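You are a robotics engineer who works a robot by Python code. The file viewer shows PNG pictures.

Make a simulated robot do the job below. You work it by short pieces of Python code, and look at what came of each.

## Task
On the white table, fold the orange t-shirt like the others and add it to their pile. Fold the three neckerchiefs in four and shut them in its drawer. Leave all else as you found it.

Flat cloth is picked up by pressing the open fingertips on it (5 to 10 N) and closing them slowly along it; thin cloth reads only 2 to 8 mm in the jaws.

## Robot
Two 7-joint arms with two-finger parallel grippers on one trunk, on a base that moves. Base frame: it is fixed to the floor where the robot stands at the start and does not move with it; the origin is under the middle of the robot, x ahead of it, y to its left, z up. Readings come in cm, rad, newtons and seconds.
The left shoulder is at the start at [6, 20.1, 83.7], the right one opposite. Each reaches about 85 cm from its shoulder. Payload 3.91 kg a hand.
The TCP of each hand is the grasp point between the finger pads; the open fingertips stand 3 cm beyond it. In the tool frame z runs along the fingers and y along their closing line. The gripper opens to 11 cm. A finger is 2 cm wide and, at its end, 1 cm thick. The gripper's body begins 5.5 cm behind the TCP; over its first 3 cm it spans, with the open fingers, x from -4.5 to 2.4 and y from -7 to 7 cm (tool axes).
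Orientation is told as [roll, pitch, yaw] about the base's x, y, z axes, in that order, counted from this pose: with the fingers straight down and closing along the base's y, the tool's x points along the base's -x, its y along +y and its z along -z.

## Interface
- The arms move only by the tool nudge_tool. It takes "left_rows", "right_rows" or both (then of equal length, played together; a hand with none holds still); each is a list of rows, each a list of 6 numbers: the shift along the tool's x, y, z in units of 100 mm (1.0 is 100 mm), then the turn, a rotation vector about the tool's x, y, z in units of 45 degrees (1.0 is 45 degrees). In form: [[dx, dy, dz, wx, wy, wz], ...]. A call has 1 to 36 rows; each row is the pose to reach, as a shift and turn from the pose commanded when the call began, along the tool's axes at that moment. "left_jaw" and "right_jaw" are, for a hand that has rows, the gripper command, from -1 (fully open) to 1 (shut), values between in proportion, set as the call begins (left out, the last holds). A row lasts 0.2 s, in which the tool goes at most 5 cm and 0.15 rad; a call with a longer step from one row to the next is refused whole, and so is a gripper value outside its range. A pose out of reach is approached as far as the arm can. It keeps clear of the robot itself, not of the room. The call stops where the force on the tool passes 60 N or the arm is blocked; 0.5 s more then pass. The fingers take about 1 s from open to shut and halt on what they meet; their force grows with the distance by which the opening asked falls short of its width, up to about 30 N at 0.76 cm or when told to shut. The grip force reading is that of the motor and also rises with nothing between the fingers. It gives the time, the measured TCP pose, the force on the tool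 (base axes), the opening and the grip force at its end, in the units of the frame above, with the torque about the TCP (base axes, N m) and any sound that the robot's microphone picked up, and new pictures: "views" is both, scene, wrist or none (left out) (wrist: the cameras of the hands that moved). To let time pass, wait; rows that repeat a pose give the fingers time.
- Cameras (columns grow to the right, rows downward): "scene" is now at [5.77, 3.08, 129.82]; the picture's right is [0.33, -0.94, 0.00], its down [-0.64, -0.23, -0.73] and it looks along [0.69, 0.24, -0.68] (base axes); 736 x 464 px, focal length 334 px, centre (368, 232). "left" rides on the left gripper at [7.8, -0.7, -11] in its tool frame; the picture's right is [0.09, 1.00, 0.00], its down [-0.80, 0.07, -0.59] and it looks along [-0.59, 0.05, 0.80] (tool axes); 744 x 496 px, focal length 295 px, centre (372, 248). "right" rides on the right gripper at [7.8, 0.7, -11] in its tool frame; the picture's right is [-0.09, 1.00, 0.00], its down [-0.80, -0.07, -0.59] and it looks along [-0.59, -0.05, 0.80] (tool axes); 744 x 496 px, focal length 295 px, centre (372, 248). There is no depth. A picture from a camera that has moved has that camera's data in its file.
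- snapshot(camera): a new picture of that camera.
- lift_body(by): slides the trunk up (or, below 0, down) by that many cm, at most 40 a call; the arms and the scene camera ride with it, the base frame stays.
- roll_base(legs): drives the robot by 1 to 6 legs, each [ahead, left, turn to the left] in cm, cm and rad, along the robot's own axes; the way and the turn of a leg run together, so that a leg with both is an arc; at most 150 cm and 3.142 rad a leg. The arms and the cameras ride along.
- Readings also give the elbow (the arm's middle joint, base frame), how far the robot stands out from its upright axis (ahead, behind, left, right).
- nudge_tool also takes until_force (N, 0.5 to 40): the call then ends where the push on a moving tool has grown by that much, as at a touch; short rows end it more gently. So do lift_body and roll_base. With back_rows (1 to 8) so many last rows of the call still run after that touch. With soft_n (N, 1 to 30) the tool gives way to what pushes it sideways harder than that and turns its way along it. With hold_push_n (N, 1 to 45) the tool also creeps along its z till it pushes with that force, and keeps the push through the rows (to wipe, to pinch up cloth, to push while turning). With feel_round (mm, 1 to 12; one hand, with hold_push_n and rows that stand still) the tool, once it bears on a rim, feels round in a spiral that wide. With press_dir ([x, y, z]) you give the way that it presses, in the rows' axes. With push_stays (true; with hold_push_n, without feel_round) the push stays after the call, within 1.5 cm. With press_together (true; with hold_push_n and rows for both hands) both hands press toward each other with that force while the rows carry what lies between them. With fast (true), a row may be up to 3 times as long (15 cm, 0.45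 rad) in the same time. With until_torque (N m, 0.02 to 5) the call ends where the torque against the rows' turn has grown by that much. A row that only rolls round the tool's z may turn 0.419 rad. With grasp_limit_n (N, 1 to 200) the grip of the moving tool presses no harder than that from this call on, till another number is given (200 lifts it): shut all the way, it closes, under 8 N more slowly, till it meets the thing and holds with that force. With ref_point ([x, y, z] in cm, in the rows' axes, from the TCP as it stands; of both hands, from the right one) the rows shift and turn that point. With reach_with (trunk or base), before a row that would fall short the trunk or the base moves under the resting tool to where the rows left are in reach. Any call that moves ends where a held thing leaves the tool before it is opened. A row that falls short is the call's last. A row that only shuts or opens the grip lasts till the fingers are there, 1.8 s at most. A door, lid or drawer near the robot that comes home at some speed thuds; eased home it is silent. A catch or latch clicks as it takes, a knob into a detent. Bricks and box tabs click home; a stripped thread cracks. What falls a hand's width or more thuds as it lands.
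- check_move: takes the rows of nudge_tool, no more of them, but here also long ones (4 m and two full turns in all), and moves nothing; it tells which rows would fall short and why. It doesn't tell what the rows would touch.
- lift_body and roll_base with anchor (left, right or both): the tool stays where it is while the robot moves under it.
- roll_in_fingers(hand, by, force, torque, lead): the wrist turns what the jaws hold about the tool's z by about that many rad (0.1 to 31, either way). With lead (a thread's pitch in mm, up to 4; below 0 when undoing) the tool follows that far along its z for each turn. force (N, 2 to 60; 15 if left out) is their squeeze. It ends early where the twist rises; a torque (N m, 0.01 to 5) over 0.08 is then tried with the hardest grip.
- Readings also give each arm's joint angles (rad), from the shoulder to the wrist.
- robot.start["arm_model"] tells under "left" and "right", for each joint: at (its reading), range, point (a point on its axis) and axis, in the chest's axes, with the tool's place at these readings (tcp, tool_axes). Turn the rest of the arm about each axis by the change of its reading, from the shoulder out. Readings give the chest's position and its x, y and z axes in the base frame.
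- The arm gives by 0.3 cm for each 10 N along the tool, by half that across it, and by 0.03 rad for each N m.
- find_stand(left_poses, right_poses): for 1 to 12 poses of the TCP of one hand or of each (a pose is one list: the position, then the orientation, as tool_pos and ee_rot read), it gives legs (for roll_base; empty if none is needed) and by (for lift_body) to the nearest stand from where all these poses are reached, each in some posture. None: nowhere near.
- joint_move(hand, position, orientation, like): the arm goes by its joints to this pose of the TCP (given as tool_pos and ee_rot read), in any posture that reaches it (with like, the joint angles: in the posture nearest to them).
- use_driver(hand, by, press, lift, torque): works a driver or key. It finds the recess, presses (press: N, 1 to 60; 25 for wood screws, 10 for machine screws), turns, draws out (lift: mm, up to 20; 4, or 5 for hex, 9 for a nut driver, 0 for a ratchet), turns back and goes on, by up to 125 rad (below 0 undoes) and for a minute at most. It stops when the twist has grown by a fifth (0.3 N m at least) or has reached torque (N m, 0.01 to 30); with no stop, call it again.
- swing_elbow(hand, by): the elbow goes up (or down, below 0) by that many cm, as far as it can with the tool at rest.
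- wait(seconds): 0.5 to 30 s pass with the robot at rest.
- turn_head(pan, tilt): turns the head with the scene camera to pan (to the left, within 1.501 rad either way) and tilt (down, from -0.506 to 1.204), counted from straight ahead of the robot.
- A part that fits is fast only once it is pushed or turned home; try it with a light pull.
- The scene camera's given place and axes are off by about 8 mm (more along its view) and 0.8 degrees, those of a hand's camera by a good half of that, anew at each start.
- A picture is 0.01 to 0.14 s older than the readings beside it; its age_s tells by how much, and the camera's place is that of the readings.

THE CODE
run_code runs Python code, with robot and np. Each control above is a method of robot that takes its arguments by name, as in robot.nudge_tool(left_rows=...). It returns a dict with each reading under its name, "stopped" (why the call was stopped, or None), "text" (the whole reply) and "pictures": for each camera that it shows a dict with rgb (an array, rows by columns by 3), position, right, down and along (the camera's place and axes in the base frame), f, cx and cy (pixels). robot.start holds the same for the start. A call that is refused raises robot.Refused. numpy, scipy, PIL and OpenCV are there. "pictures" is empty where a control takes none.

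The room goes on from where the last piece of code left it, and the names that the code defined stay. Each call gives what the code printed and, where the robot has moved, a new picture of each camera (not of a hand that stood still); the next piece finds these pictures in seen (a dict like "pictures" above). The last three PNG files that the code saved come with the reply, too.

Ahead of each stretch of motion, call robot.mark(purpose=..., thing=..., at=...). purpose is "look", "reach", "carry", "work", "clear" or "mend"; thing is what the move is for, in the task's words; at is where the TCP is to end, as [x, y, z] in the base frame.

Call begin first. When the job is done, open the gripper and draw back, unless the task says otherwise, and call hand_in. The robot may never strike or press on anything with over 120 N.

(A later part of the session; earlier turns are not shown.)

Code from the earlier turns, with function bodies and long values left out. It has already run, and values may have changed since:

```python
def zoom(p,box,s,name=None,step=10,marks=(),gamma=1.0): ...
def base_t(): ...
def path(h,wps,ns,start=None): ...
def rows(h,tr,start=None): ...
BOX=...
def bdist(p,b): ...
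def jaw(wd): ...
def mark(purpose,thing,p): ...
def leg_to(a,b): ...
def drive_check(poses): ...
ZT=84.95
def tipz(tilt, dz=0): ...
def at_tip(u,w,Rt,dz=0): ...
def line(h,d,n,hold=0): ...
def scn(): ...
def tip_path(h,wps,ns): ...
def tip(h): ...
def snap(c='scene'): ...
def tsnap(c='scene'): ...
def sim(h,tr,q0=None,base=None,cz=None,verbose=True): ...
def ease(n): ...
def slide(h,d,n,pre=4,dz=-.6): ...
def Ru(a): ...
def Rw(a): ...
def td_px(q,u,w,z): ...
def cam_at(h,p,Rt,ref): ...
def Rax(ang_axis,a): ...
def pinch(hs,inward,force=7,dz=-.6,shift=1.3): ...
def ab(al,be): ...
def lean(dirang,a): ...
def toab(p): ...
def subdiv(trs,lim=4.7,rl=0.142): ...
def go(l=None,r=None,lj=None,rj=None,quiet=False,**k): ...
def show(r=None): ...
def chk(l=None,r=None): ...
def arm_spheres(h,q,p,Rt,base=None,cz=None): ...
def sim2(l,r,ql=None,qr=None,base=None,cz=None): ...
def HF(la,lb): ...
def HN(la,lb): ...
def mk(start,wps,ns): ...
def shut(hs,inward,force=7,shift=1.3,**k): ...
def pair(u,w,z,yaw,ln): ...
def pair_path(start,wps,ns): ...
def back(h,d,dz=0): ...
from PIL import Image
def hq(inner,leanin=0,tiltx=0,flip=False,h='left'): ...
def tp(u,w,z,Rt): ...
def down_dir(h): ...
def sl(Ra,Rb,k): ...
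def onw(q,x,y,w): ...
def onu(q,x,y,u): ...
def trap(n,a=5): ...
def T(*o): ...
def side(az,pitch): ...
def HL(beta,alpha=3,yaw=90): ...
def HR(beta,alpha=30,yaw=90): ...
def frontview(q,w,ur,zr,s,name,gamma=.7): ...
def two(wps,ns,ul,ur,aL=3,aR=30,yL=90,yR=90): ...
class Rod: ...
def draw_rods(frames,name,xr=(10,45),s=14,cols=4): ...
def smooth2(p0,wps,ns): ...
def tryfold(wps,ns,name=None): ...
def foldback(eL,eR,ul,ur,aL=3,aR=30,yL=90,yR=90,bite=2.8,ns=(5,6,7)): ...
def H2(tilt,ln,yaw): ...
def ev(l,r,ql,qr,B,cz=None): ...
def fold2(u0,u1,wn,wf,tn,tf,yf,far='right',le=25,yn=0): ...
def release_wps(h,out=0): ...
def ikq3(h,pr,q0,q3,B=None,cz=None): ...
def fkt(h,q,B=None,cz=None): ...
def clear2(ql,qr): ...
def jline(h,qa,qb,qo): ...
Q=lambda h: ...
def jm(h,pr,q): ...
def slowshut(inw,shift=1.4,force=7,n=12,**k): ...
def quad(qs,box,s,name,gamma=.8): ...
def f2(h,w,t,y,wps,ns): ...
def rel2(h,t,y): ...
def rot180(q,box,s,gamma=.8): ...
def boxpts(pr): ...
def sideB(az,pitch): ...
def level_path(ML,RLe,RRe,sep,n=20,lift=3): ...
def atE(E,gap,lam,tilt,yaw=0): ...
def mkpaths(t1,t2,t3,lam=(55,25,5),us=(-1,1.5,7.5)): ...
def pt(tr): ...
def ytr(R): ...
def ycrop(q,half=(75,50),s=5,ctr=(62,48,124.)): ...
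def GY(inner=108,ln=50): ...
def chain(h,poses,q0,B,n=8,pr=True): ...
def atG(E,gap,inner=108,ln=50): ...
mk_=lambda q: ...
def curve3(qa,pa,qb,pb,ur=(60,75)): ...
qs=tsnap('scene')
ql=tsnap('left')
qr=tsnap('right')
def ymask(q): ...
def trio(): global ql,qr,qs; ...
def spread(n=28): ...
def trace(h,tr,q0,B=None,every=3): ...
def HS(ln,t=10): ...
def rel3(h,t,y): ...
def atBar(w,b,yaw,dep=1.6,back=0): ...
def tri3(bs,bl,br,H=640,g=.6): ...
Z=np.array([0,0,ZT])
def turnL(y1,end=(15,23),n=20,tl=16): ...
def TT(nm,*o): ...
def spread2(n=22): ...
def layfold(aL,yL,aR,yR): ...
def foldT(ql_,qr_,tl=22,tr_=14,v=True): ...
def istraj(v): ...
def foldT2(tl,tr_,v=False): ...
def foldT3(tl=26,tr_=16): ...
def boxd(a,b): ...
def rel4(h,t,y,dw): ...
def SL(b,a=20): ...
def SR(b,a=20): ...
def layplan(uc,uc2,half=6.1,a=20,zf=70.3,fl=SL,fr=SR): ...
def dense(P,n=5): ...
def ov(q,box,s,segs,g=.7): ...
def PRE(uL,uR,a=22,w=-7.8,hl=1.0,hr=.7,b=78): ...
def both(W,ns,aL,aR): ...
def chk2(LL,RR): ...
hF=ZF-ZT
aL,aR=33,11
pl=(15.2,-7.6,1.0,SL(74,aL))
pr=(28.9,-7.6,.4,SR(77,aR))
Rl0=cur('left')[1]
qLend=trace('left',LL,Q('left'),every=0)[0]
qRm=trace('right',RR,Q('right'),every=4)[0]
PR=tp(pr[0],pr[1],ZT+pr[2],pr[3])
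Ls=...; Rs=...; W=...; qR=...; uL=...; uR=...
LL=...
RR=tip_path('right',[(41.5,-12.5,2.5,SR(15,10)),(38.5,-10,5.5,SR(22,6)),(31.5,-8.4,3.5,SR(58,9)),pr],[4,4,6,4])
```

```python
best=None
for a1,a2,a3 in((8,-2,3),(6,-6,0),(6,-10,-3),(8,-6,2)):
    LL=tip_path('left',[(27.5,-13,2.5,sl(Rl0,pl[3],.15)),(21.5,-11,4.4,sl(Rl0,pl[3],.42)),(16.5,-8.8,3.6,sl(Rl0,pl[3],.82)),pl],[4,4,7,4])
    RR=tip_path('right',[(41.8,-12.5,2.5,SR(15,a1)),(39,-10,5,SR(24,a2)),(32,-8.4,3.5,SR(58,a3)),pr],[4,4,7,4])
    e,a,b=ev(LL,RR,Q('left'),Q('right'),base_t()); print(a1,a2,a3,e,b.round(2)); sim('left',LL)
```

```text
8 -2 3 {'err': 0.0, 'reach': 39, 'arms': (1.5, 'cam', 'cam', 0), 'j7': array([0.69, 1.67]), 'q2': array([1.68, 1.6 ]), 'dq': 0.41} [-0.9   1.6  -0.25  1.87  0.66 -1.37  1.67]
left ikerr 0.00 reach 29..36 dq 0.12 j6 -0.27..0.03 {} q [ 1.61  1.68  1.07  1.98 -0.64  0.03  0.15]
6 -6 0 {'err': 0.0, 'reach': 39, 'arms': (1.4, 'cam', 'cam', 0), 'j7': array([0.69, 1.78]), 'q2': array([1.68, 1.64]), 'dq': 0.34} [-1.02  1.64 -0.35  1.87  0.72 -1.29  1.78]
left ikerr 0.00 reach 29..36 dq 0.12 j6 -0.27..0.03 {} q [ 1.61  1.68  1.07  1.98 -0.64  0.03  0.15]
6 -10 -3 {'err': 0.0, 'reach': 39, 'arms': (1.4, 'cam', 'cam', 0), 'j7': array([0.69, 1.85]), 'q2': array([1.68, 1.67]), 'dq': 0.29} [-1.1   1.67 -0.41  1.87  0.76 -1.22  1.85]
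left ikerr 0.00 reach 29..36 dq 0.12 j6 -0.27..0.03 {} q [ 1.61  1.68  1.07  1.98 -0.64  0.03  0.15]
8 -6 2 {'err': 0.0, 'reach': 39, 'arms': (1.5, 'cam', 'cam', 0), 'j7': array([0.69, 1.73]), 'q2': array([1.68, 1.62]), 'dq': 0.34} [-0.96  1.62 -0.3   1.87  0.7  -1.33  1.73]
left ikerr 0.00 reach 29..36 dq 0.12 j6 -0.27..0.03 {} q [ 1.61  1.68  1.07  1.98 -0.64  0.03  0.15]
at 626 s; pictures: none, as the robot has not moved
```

```python
for V in([(42,-12.5,2.5,15,10),(42,-10.5,5,22,6),(41,-9,3.5,52,3),(35,-8,1.6,72,8)],[(42.5,-12.5,2.5,14,8),(43,-10.5,5,22,2),(42,-9,3.5,52,0),(35,-8,1.6,72,7)],[(42,-12.5,3,14,8),(41,-9.5,6.5,18,4),(42.5,-9,3.5,50,-3),(36,-8,1.6,72,5)]):
    LL=tip_path('left',[(27.5,-13,2.5,sl(Rl0,pl[3],.15)),(21.5,-11,4.4,sl(Rl0,pl[3],.4)),(16.5,-8.8,3.6,sl(Rl0,pl[3],.75)),(15.3,-7.8,1.8,sl(Rl0,pl[3],.94)),pl],[4,3,6,4,3])
    RR=tip_path('right',[(u,w,z,SR(b,a)) for u,w,z,b,a in V]+[pr],[4,3,6,4,3])
    e,a,b=ev(LL,RR,Q('left'),Q('right'),base_t()); print(e,b.round(2)); sim('right',RR)
    Ls=mk(LL[-1],[(uL+du,w,z,SL(b_,aL)) for du,w,z,b_ in W],[5]*len(W)); Rs=mk(RR[-1],[(uR+du,w,z,SR(b_,aR)) for du,w,z,b_ in W],[5]*len(W))
    e2,a2,b2=ev(Ls,Rs,a,b,base_t()); print('   ',e2,b2.round(2))
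```

```text
{'err': 0.0, 'reach': 39, 'arms': (1.3, 'cam', 'cam', 0), 'j7': array([0.7 , 1.37]), 'q2': array([1.68, 1.56]), 'dq': 0.57} [-0.53  1.56  0.06  1.87  0.42 -1.58  1.32]
right ikerr 0.00 reach 29..39 dq 0.57 j6 -1.58..0.25 {'panel': (3.4, 'flange', 19)} q [-0.53  1.56  0.06  1.87  0.42 -1.58  1.32]
    {'err': 0.0, 'reach': 43, 'arms': (1.8, 'cam', 'cam', 4), 'j7': array([1.23, 1.31]), 'q2': array([1.79, 1.55]), 'dq': 0.41} [ 0.08  1.14  0.05  1.99  1.03 -0.23  0.45]
{'err': 0.0, 'reach': 39, 'arms': (1.3, 'cam', 'cam', 0), 'j7': array([0.7 , 1.45]), 'q2': array([1.68, 1.56]), 'dq': 0.53} [-0.62  1.56 -0.01  1.87  0.49 -1.54  1.41]
right ikerr 0.00 reach 29..39 dq 0.53 j6 -1.54..0.23 {'panel': (3.4, 'flange', 19)} q [-0.62  1.56 -0.01  1.87  0.49 -1.54  1.41]
    {'err': 0.0, 'reach': 43, 'arms': (1.8, 'cam', 'cam', 4), 'j7': array([1.23, 1.4 ]), 'q2': array([1.79, 1.55]), 'dq': 0.28} [-0.42  1.24 -0.49  1.99  2.    0.31 -0.21]
{'err': 0.0, 'reach': 39, 'arms': (1.3, 'cam', 'cam', 0), 'j7': array([0.7, 1.5]), 'q2': array([1.68, 1.56]), 'dq': 0.5} [-0.67  1.56 -0.06  1.87  0.52 -1.51  1.46]
right ikerr 0.00 reach 30..39 dq 0.50 j6 -1.51..0.24 {'panel': (3.4, 'flange', 19)} q [-0.67  1.56 -0.06  1.87  0.52 -1.51  1.46]
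    {'err': 0.0, 'reach': 43, 'arms': (1.8, 'cam', 'cam', 4), 'j7': array([1.23, 1.45]), 'q2': array([1.79, 1.56]), 'dq': 0.32} [-0.39  1.23 -0.46  1.99  2.03  0.28 -0.25]
at 626 s; pictures: none, as the robot has not moved
```

```python
LL=tip_path('left',[(27.5,-12.5,2.5,sl(Rl0,pl[3],.3)),(18,-9,3.6,sl(Rl0,pl[3],.8)),pl],[4,6,4])
RR=tip_path('right',[(41.5,-13,2.5,SR(16,13)),(39,-10.5,7,SR(18,7))],[5,9])
if chk2(LL,RR):
    mark('reach','yellow neckerchief',LL[-1][0])
    r=go(LL,RR,lj=jaw(5),rj=jaw(4.8))
    qR,e,el=ikq3('right',PR,[-.3,1.5,.3,2.05,.3,-1.5,1],.32); print(qR.round(2),e,el)
    jline('right',Q('right'),qR,Q('left'))
    pts=np.array([ (lambda p,R_:(p+R_@[0,0,3]-Z))(*fkt('right',Q('right')+(qR-Q('right'))*k)) for k in np.linspace(0,1,9)]); print(pts.round(1).tolist())
    if not r.get('stopped') and pts[:,1].max()<-4.8 and pts[:,2].min()>-4 and pts[:,1].min()>-16:
        mark('reach','yellow neckerchief',PR[0]); show(jm('right',PR,qR))
    trio(); tri3((275,215,375,315),(230,20,520,300),(230,20,520,300),H=560,g=.7).save('z.png')
```

```text
{'err': 0.0, 'reach': 36, 'arms': (1.9, 'cam', 'cam', 0), 'j7': array([0.69, 0.21]), 'q2': array([1.69, 0.99]), 'dq': 0.13}
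left ikerr 0.00 reach 28..36 dq 0.13 j6 -0.42..0.04 {} q [ 1.62  1.69  1.07  1.98 -0.81  0.04  0.31]
right ikerr 0.00 reach 32..36 dq 0.12 j6 -0.41..0.30 {} q [-0.35  0.78  0.07  1.96  2.02 -0.41 -0.2 ]
14 every row is in reach
left tip [15.27 -7.64  0.94] ytr [ 58.  -9. -76.] F [ 0.3 -0.9  0. ] jaw 5.03 0.0 elb [-14. -52.  99.] q [ 1.62  1.68  1.07  1.99 -0.81  0.03  0.31]
right tip [ 39.03 -10.55   6.98] ytr [-88.  -7.  19.] F [-0.1 -0.2  0.4] jaw 4.81 0.1 elb [ 57. -29. 139.] q [-0.38  0.77  0.03  1.98  2.02 -0.38 -0.19]
t 630.3 base [ 36.664 -56.557   1.574] chest z 113.5
[-0.21  1.63  0.32  1.87  0.17 -1.69  0.99] 5.7540257047631994e-05 [ 49. -18. 114.]
right lowest tip -1.8 arms 4.3 {'top': (4.5, 'fi'), 'panel': (3.5, 'fl')} dq [ 0.17  0.86  0.29 -0.11 -1.85 -1.3   1.18]
[[39.1, -10.7, 7.2], [41.6, -11.0, 3.7], [43.3, -10.2, 1.3], [43.7, -8.7, -0.3], [42.7, -7.0, -1.3], [40.2, -5.7, -1.8], [36.6, -5.2, -1.7], [32.7, -5.9, -1.0], [28.9, -7.6, 0.4]]
left tip [15.29 -7.65  0.94] ytr [ 58.  -9. -76.] F [-0.2 -1.  -0.1] jaw 5.03 0.2 elb [-14. -52.  99.] q [ 1.62  1.68  1.07  1.99 -0.81  0.03  0.31]
right tip [28.85 -7.61  0.37] ytr [-79.  -2.  77.] F [-0.7  0.6  1. ] jaw 4.81 0.1 elb [ 49. -18. 114.] q [-0.21  1.63  0.32  1.87  0.17 -1.7   0.98]
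t 633.8 base [ 36.664 -56.557   1.574] chest z 113.59
at 634 s; pictures: scene, right, left, z.png
```

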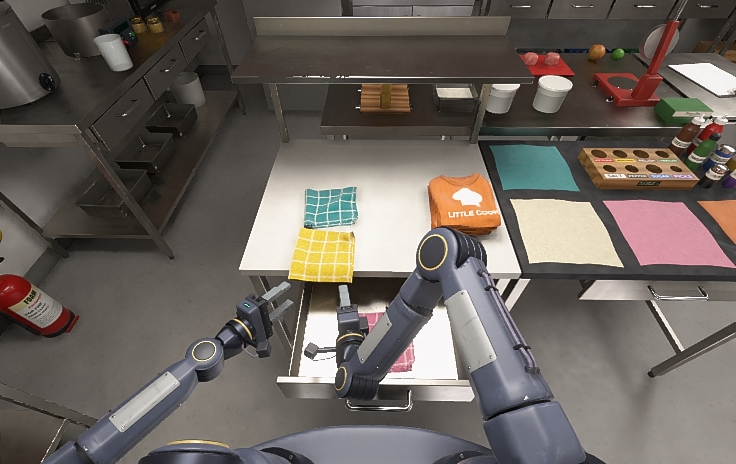

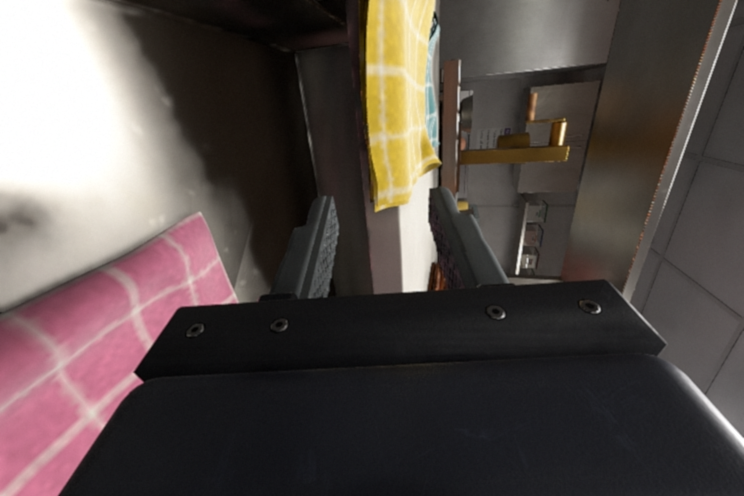

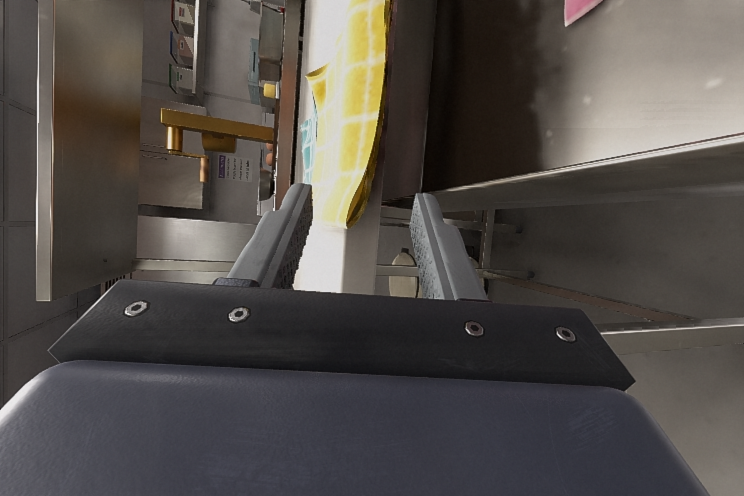

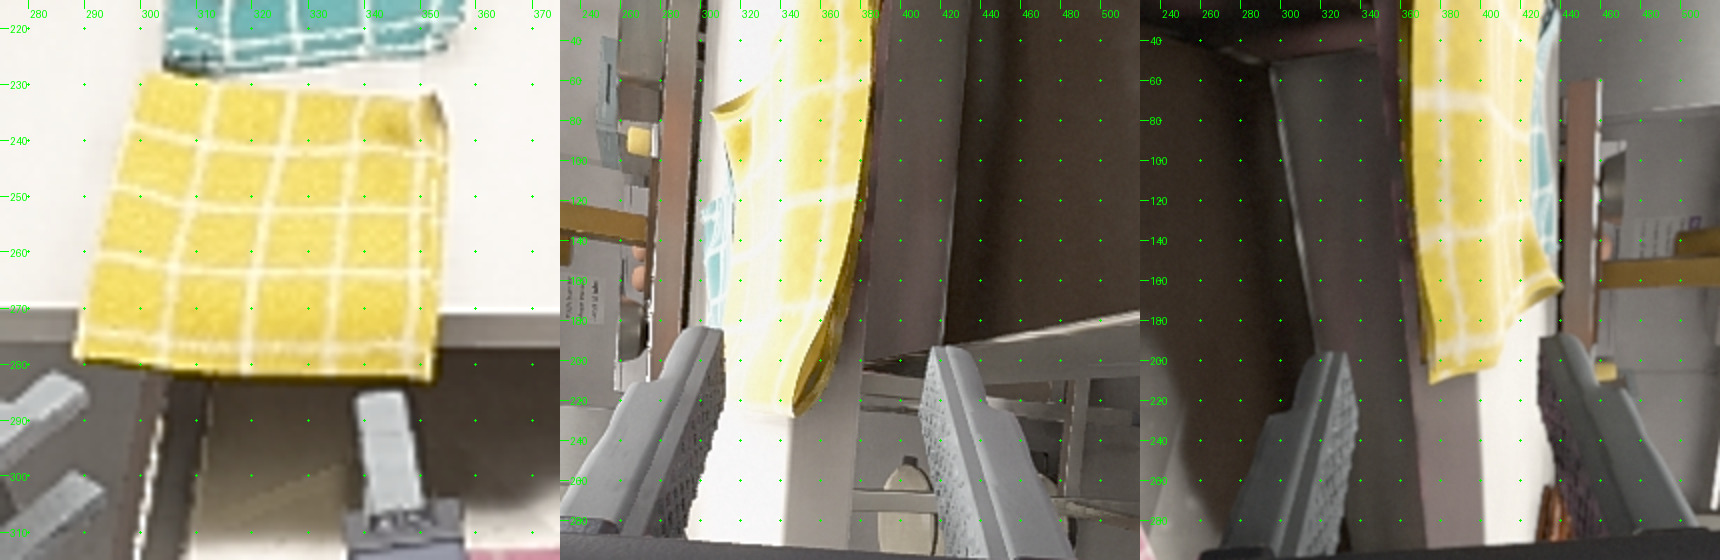

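```python
print(T((qs,289,278.5),(ql,347,228))-Z)
print(T((qs,352,283),(qr,375,211))-Z)
print([ (onw(ql,*px,-2.7)-Z).round(1) for px in((369,190),(381,140),(387,60))],[ (onw(qr,*px,-2.7)-Z).round(1) for px in((370,198),(364,130),(360,40))])
print('wall top',[onu(ql,*px,17.3).round(1) for px in((440,189),(600,159),(735,135))])
a=zoom(qr,(330,60,450,240),5,None,step=20,gamma=.9); b=zoom(ql,(310,60,430,240),5,None,step=20,gamma=1.3)
M=Image.new('RGB',(1200,900)); M.paste(a,(0,0)); M.paste(b,(600,0)); M.save('z.png')
```

```text
[14.26 -3.24 85.67] [[-0.3, -0.1], [0.5, -1.1]]
[14.263 -3.242  0.717]
[30.68 -3.14 83.72] [[-0.3, -0.2], [-0.4, 1.1]]
[30.68  -3.138 -1.232]
[array([16.9, -2.7, -0.8]), array([20.4, -2.7, -1.3]), array([25.7, -2.7, -1.3])] [array([29.8, -2.7, -1.6]), array([25.3, -2.7, -1.6]), array([20.5, -2.7, -1.3])]
wall top [array([17.3, -4.6, 79.8]), array([ 17.3, -14.7,  79.6]), array([ 17.3, -17.9,  79.4])]
at 634 s; pictures: z.png
```

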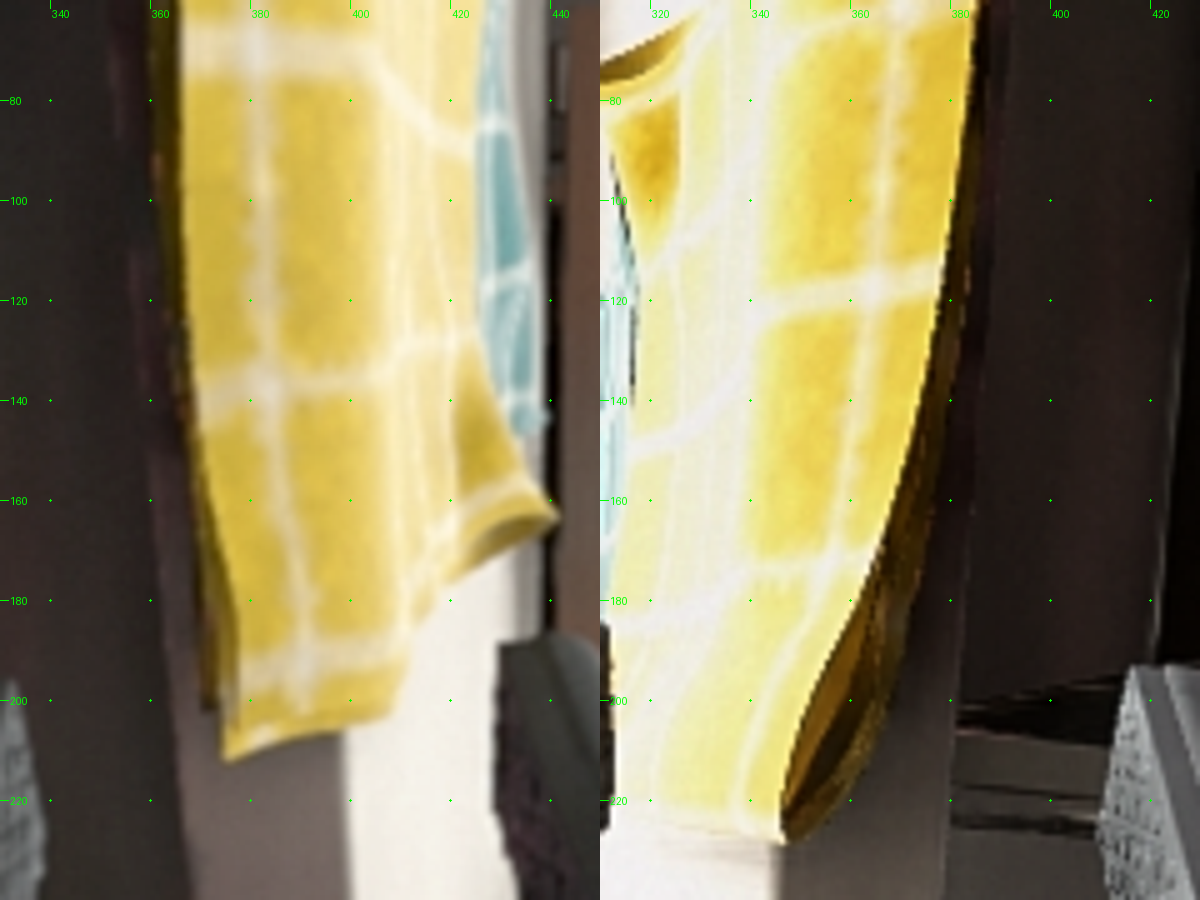

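```python
BOX.update(wallL=([16.9,-27,69.5],[17.6,10,80.2]),wallR=([58.0,-27,69.5],[58.7,10,80.2]))
LL=tip_path('left',[(15.6,-5.4,.2,SL(76,aL)),(17.4,-1.25,.05,SL(78,aL))],[2,4]); RR=tip_path('right',[(28.6,-5.4,-.25,SR(78,aR)),(28.0,-.9,-.4,SR(78,aR))],[2,4])
if chk2(LL,RR):
    mark('reach','yellow neckerchief',RR[-1][0])
    go(LL,RR,quiet=True)
    a=tsnap('left'); b=tsnap('right')
    LL=tip_path('left',[(17.4,-1.25,.6,SL(79,aL))],[1]); RR=tip_path('right',[(28.05,-1.2,.5,SR(79,aR))],[1])
    go(LL,RR,lj=jaw(2.0),rj=jaw(2.0))
    trio(); quad([a,b,ql,qr],(290,120,460,290),2.9,'a.png',gamma=.8)
```

```text
{'err': 0.0, 'reach': 44, 'arms': (1.3, 'cam', 'cam', 5), 'j7': array([0.29, 0.99]), 'q2': array([1.83, 1.64]), 'dq': 0.04}
left ikerr 0.00 reach 37..41 dq 0.05 j6 0.06..0.08 {'wallL': (2.8, 'body', 5)} q [ 1.46  1.83  1.15  1.79 -0.85  0.06  0.27]
right ikerr 0.00 reach 40..44 dq 0.05 j6 -1.66..-1.48 {'panel': (2.7, 'wrist', 2)} q [-0.19  1.62  0.3   1.66  0.14 -1.48  0.97]
6 every row is in reach
left tip [17.38 -1.33  0.66] ytr [ 57.  -6. -81.] F [-0.  -0.8 -0.1] jaw 2.63 0.2 elb [-11. -47.  94.] q [ 1.47  1.84  1.16  1.81 -0.84  0.06  0.24]
right tip [28.02 -1.27  0.43] ytr [-79.  -2.  79.] F [-0.7  0.9  0.6] jaw 2.41 0.0 elb [ 50. -17. 115.] q [-0.19  1.61  0.3   1.7   0.13 -1.52  0.97]
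t 636.7 base [ 36.664 -56.557   1.574] chest z 113.59
at 637 s; pictures: scene, right, left, a.png
```

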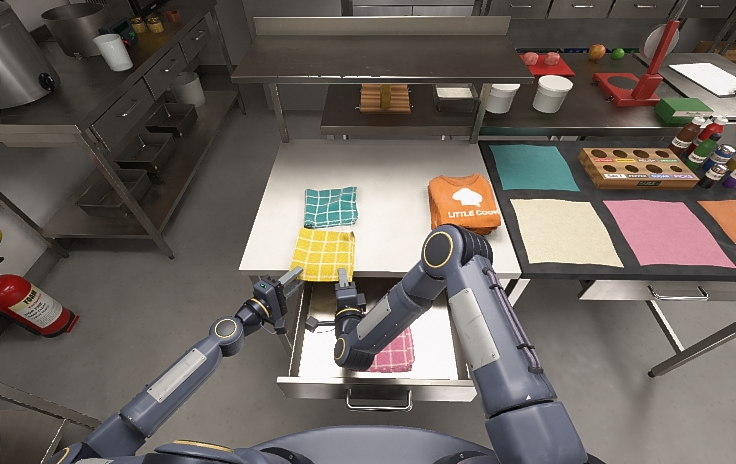

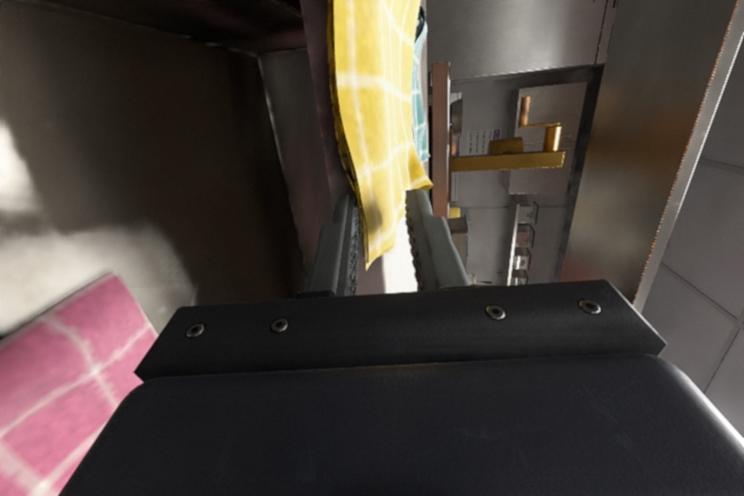

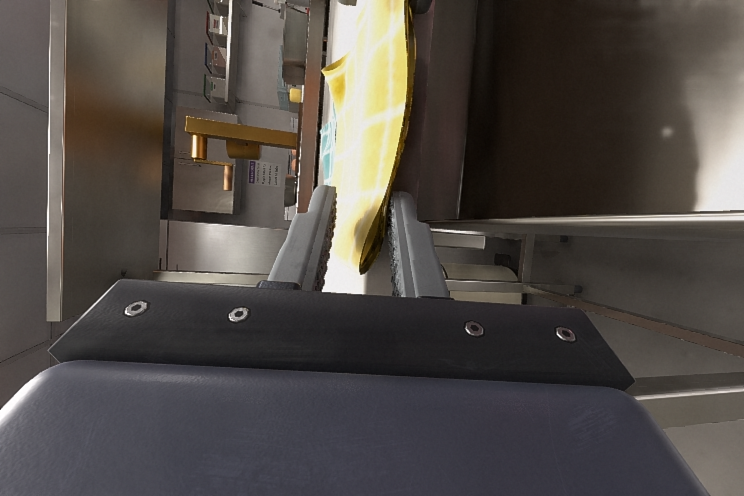

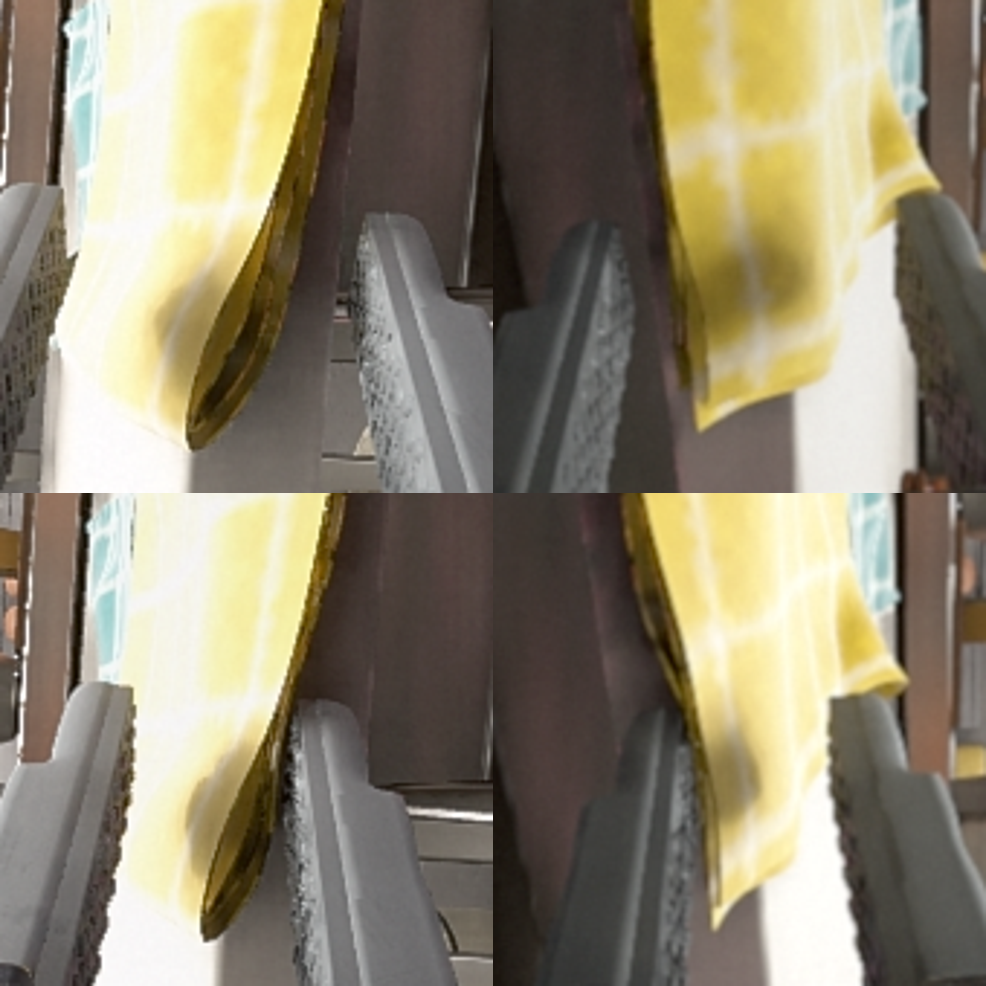

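```python
LL=tip_path('left',[(17.55,-.85,.55,SL(81,aL))],[1]); RR=tip_path('right',[(27.95,-.55,.55,SR(81,aR))],[1])
LL+=LL*3; RR+=RR*3
go(LL,RR,lj=1,rj=1,grasp_limit_n=20)
trio(); tri3((275,215,375,315),(270,90,480,290),(270,90,480,290),H=560,g=.7).save('z.png')
```

```text
left tip [17.5  -0.88  0.46] ytr [ 58.  -5. -82.] F [-0.1 -0.6  0.6] jaw 0.41 19.3 elb [-10. -48.  92.] q [ 1.48  1.9   1.19  1.78 -0.86  0.09  0.2 ]
right tip [27.94 -0.51  0.64] ytr [-79.  -2.  81.] F [-0.9  0.4  1.1] jaw 0.33 18.2 elb [ 50. -17. 114.] q [-0.2   1.62  0.29  1.66  0.11 -1.53  0.97]
t 638.5 base [ 36.664 -56.557   1.574] chest z 113.59
at 639 s; pictures: scene, right, left, z.png
```

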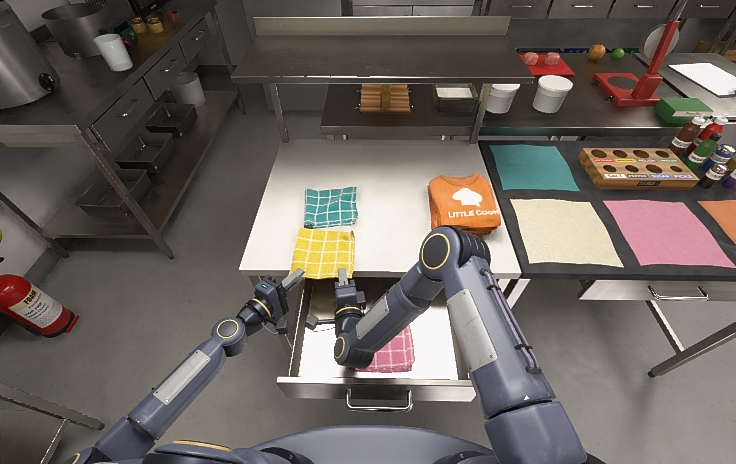

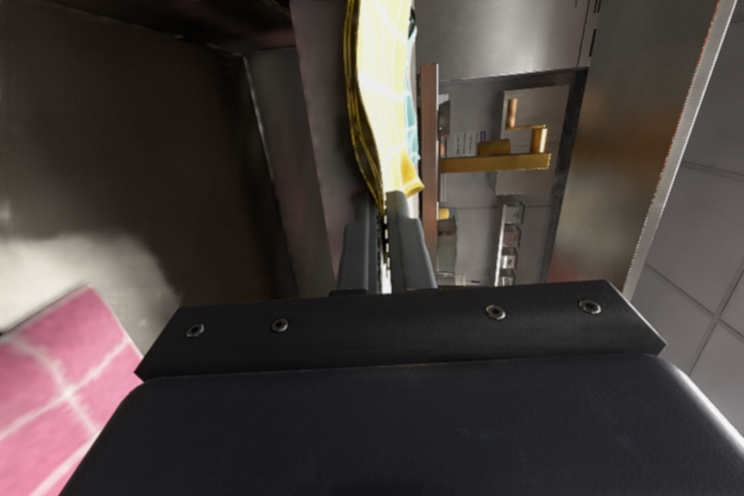

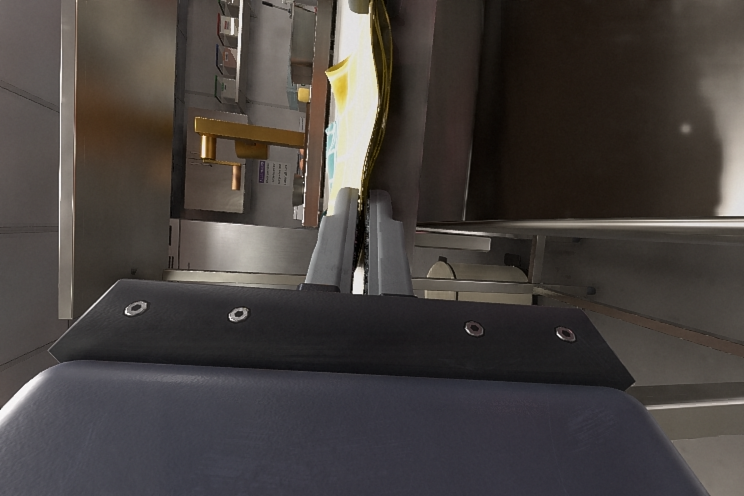

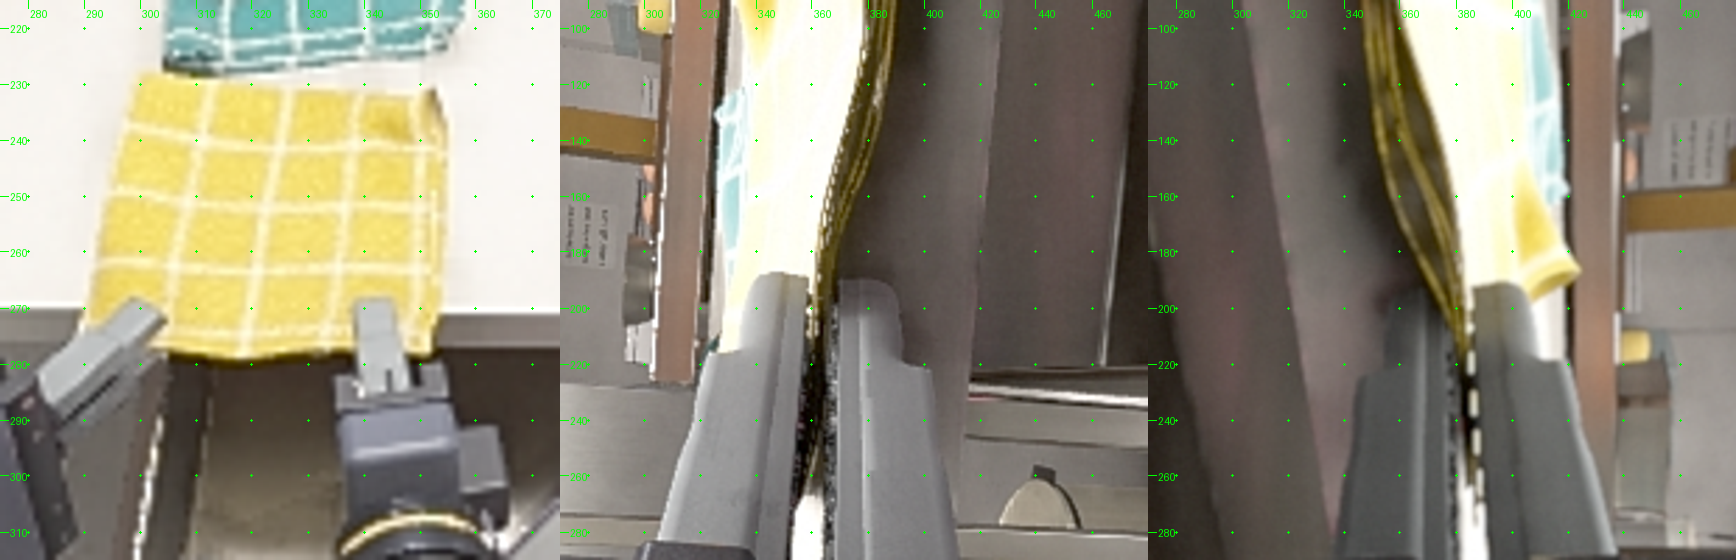

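```python
W=[(0,-1.0,2.5,74),(0,-1.8,8,56),(.8,-3.3,14.2,38),(7,-7.5,14.5,22),(14,-8.2,9.5,17),(17,-7.2,4.5,19),(17.5,-4.3,hF+15.8,29)]
LL,RR=both(W,[3,5,6,5,5,4,4],aL,aR)
if chk2(LL,RR):
    mark('carry','yellow neckerchief',RR[-1][0])
    go(LL,RR)
    trio(); zoom(qs,(290,230,490,390),6,'s.png',step=20,gamma=.7)
```

```text
{'err': 0.0, 'reach': 43, 'arms': (1.1, 'cam', 'cam', 31), 'j7': array([1.47, 0.96]), 'q2': array([1.81, 1.59]), 'dq': 0.13}
left ikerr 0.00 reach 36..40 dq 0.12 j6 -0.14..0.38 {'wallL': (3.0, 'body', 0)} q [ 0.21  1.01  0.34  1.88 -0.13 -0.13  1.38]
right ikerr 0.00 reach 36..43 dq 0.13 j6 -1.48..-0.60 {} q [ 0.35  1.    0.59  1.95  1.09 -0.61  0.13]
32 every row is in reach
left tip [35.04 -4.51  2.05] ytr [ 72. -28. -33.] F [ 0.3 -0.6  0. ] jaw 0.37 18.8 elb [  5. -23. 129.] q [ 0.21  1.    0.34  1.89 -0.06 -0.14  1.31]
right tip [45.36 -4.19  2.14] ytr [-84. -10.  29.] F [-0.3  0.6  0.2] jaw 0.33 17.3 elb [ 72. -24. 128.] q [ 0.36  1.    0.6   1.96  1.08 -0.62  0.14]
t 646.1 base [ 36.664 -56.557   1.574] chest z 113.66
at 646 s; pictures: scene, right, left, s.png
```

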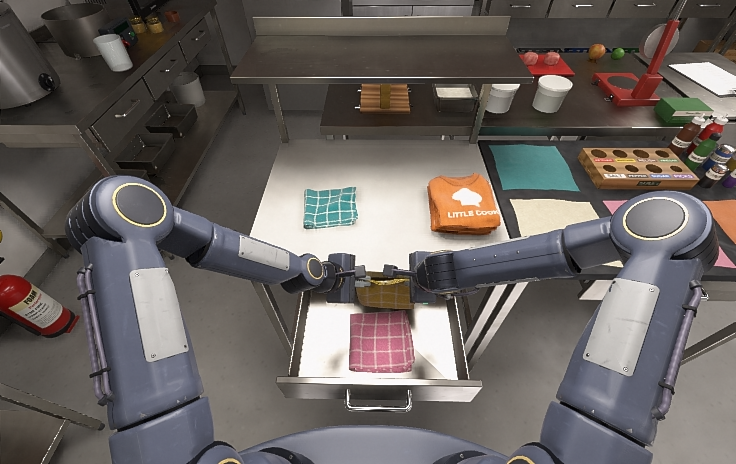

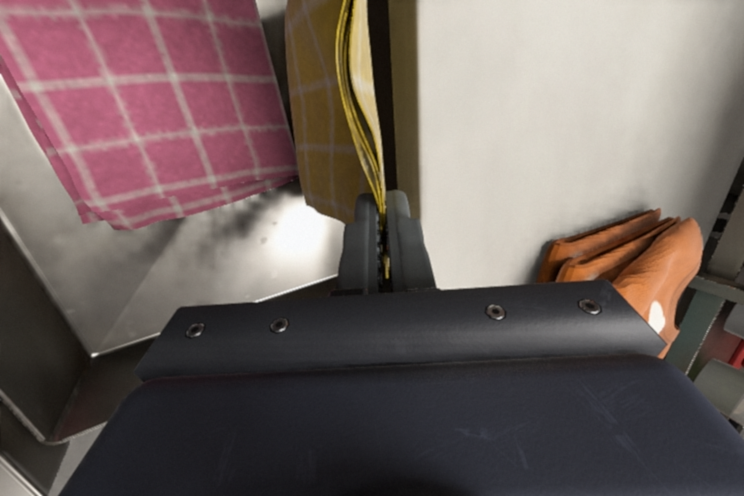

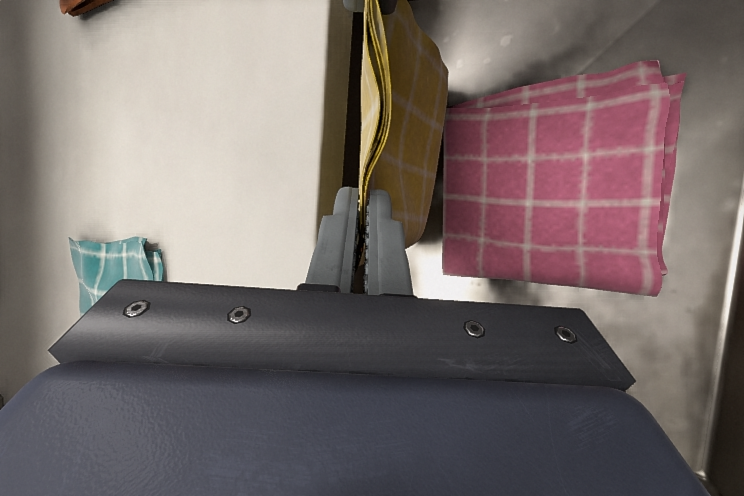

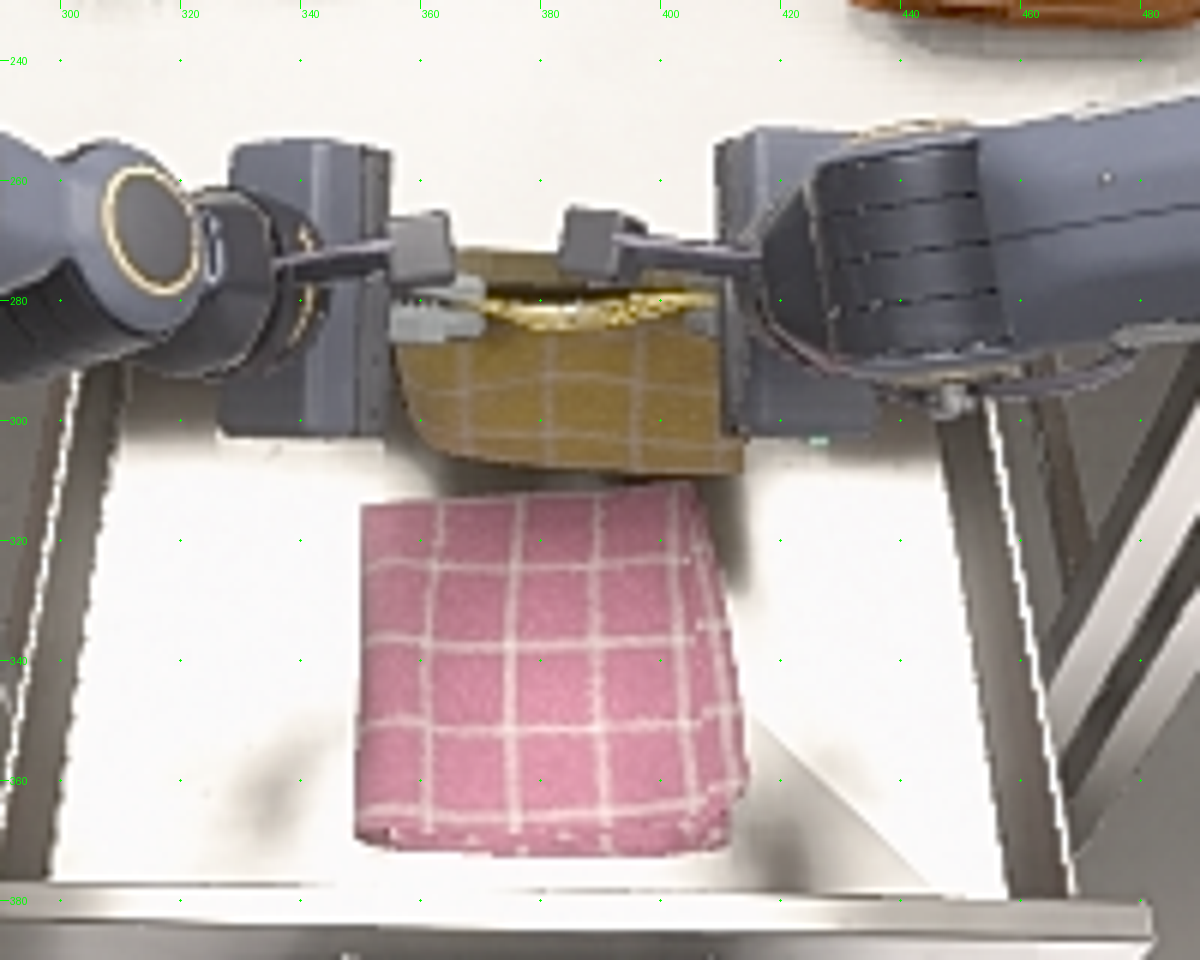

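```python
T((qs,413.5,309),(qr,305,206),(ql,448,68))
T((qs,363,305),(ql,421,238))
T((qs,357.5,296),(ql,405,249))
# pink's fold edge height
T((qs,361,336.5),(ql,529,247),(qr,165,20)) ; T((qs,375.7,337.8),(ql,529,200),(qr,175,74))
```

```text
[48.02 -5.25 74.46] [[0.6, -1.0], [-0.2, -0.1], [2.7, 2.3]]
[33.47 -3.01 71.72] [[-0.2, 0.0], [0.0, -0.6]]
[32.33 -3.47 77.6 ] [[0.7, 0.1], [-0.3, 2.3]]
[ 33.38 -12.21  70.64] [[0.6, 0.3], [-6.2, -0.8], [-8.3, -3.7]]
[ 37.25 -12.34  70.79] [[-0.1, -0.6], [0.0, 3.0], [-0.3, 4.6]]
at 646 s; pictures: none, as the robot has not moved
```

```python
W=[(0,-3.7,hF+13.6,34),(0,-7.6,hF+10.9,28),(0,-12.6,hF+6.8,18),(0,-17.2,hF+3.2,6)]
LL,RR=both(W,[3,4,5,6],aL,aR)
if chk2(LL,RR):
    mark('carry','yellow neckerchief',RR[-1][0])
    go(LL,RR)
    trio(); zoom(qs,(290,260,490,420),6,'s.png',step=20,gamma=1)
```

```text
{'err': 0.0, 'reach': 39, 'arms': (0.9, 'cam', 'cam', 0), 'j7': array([1.35, 0.29]), 'q2': array([1.28, 1.24]), 'dq': 0.1}
left ikerr 0.00 reach 37..39 dq 0.05 j6 -0.27..-0.08 {'panel': (1.3, 'body', 17)} q [ 0.27  1.28  0.25  1.92 -0.03 -0.08  1.35]
right ikerr 0.00 reach 35..37 dq 0.10 j6 -0.70..-0.57 {'panel': (1.7, 'body', 17)} q [ 0.37  1.24  0.43  1.98  1.25 -0.57  0.06]
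18 every row is in reach
left tip [ 35.08 -17.27 -10.47] ytr [ 86. -33.  -7.] F [0.4 0.1 0.6] jaw 0.37 19.0 elb [  5. -20. 120.] q [ 0.28  1.27  0.25  1.93 -0.07 -0.09  1.39]
right tip [ 45.36 -16.95 -10.51] ytr [-89. -11.   6.] F [-0.1  0.5 -0.2] jaw 0.33 18.7 elb [ 71. -21. 120.] q [ 0.36  1.23  0.43  1.99  1.23 -0.57  0.09]
t 650.8 base [ 36.664 -56.557   1.574] chest z 113.54
at 651 s; pictures: scene, right, left, s.png
```

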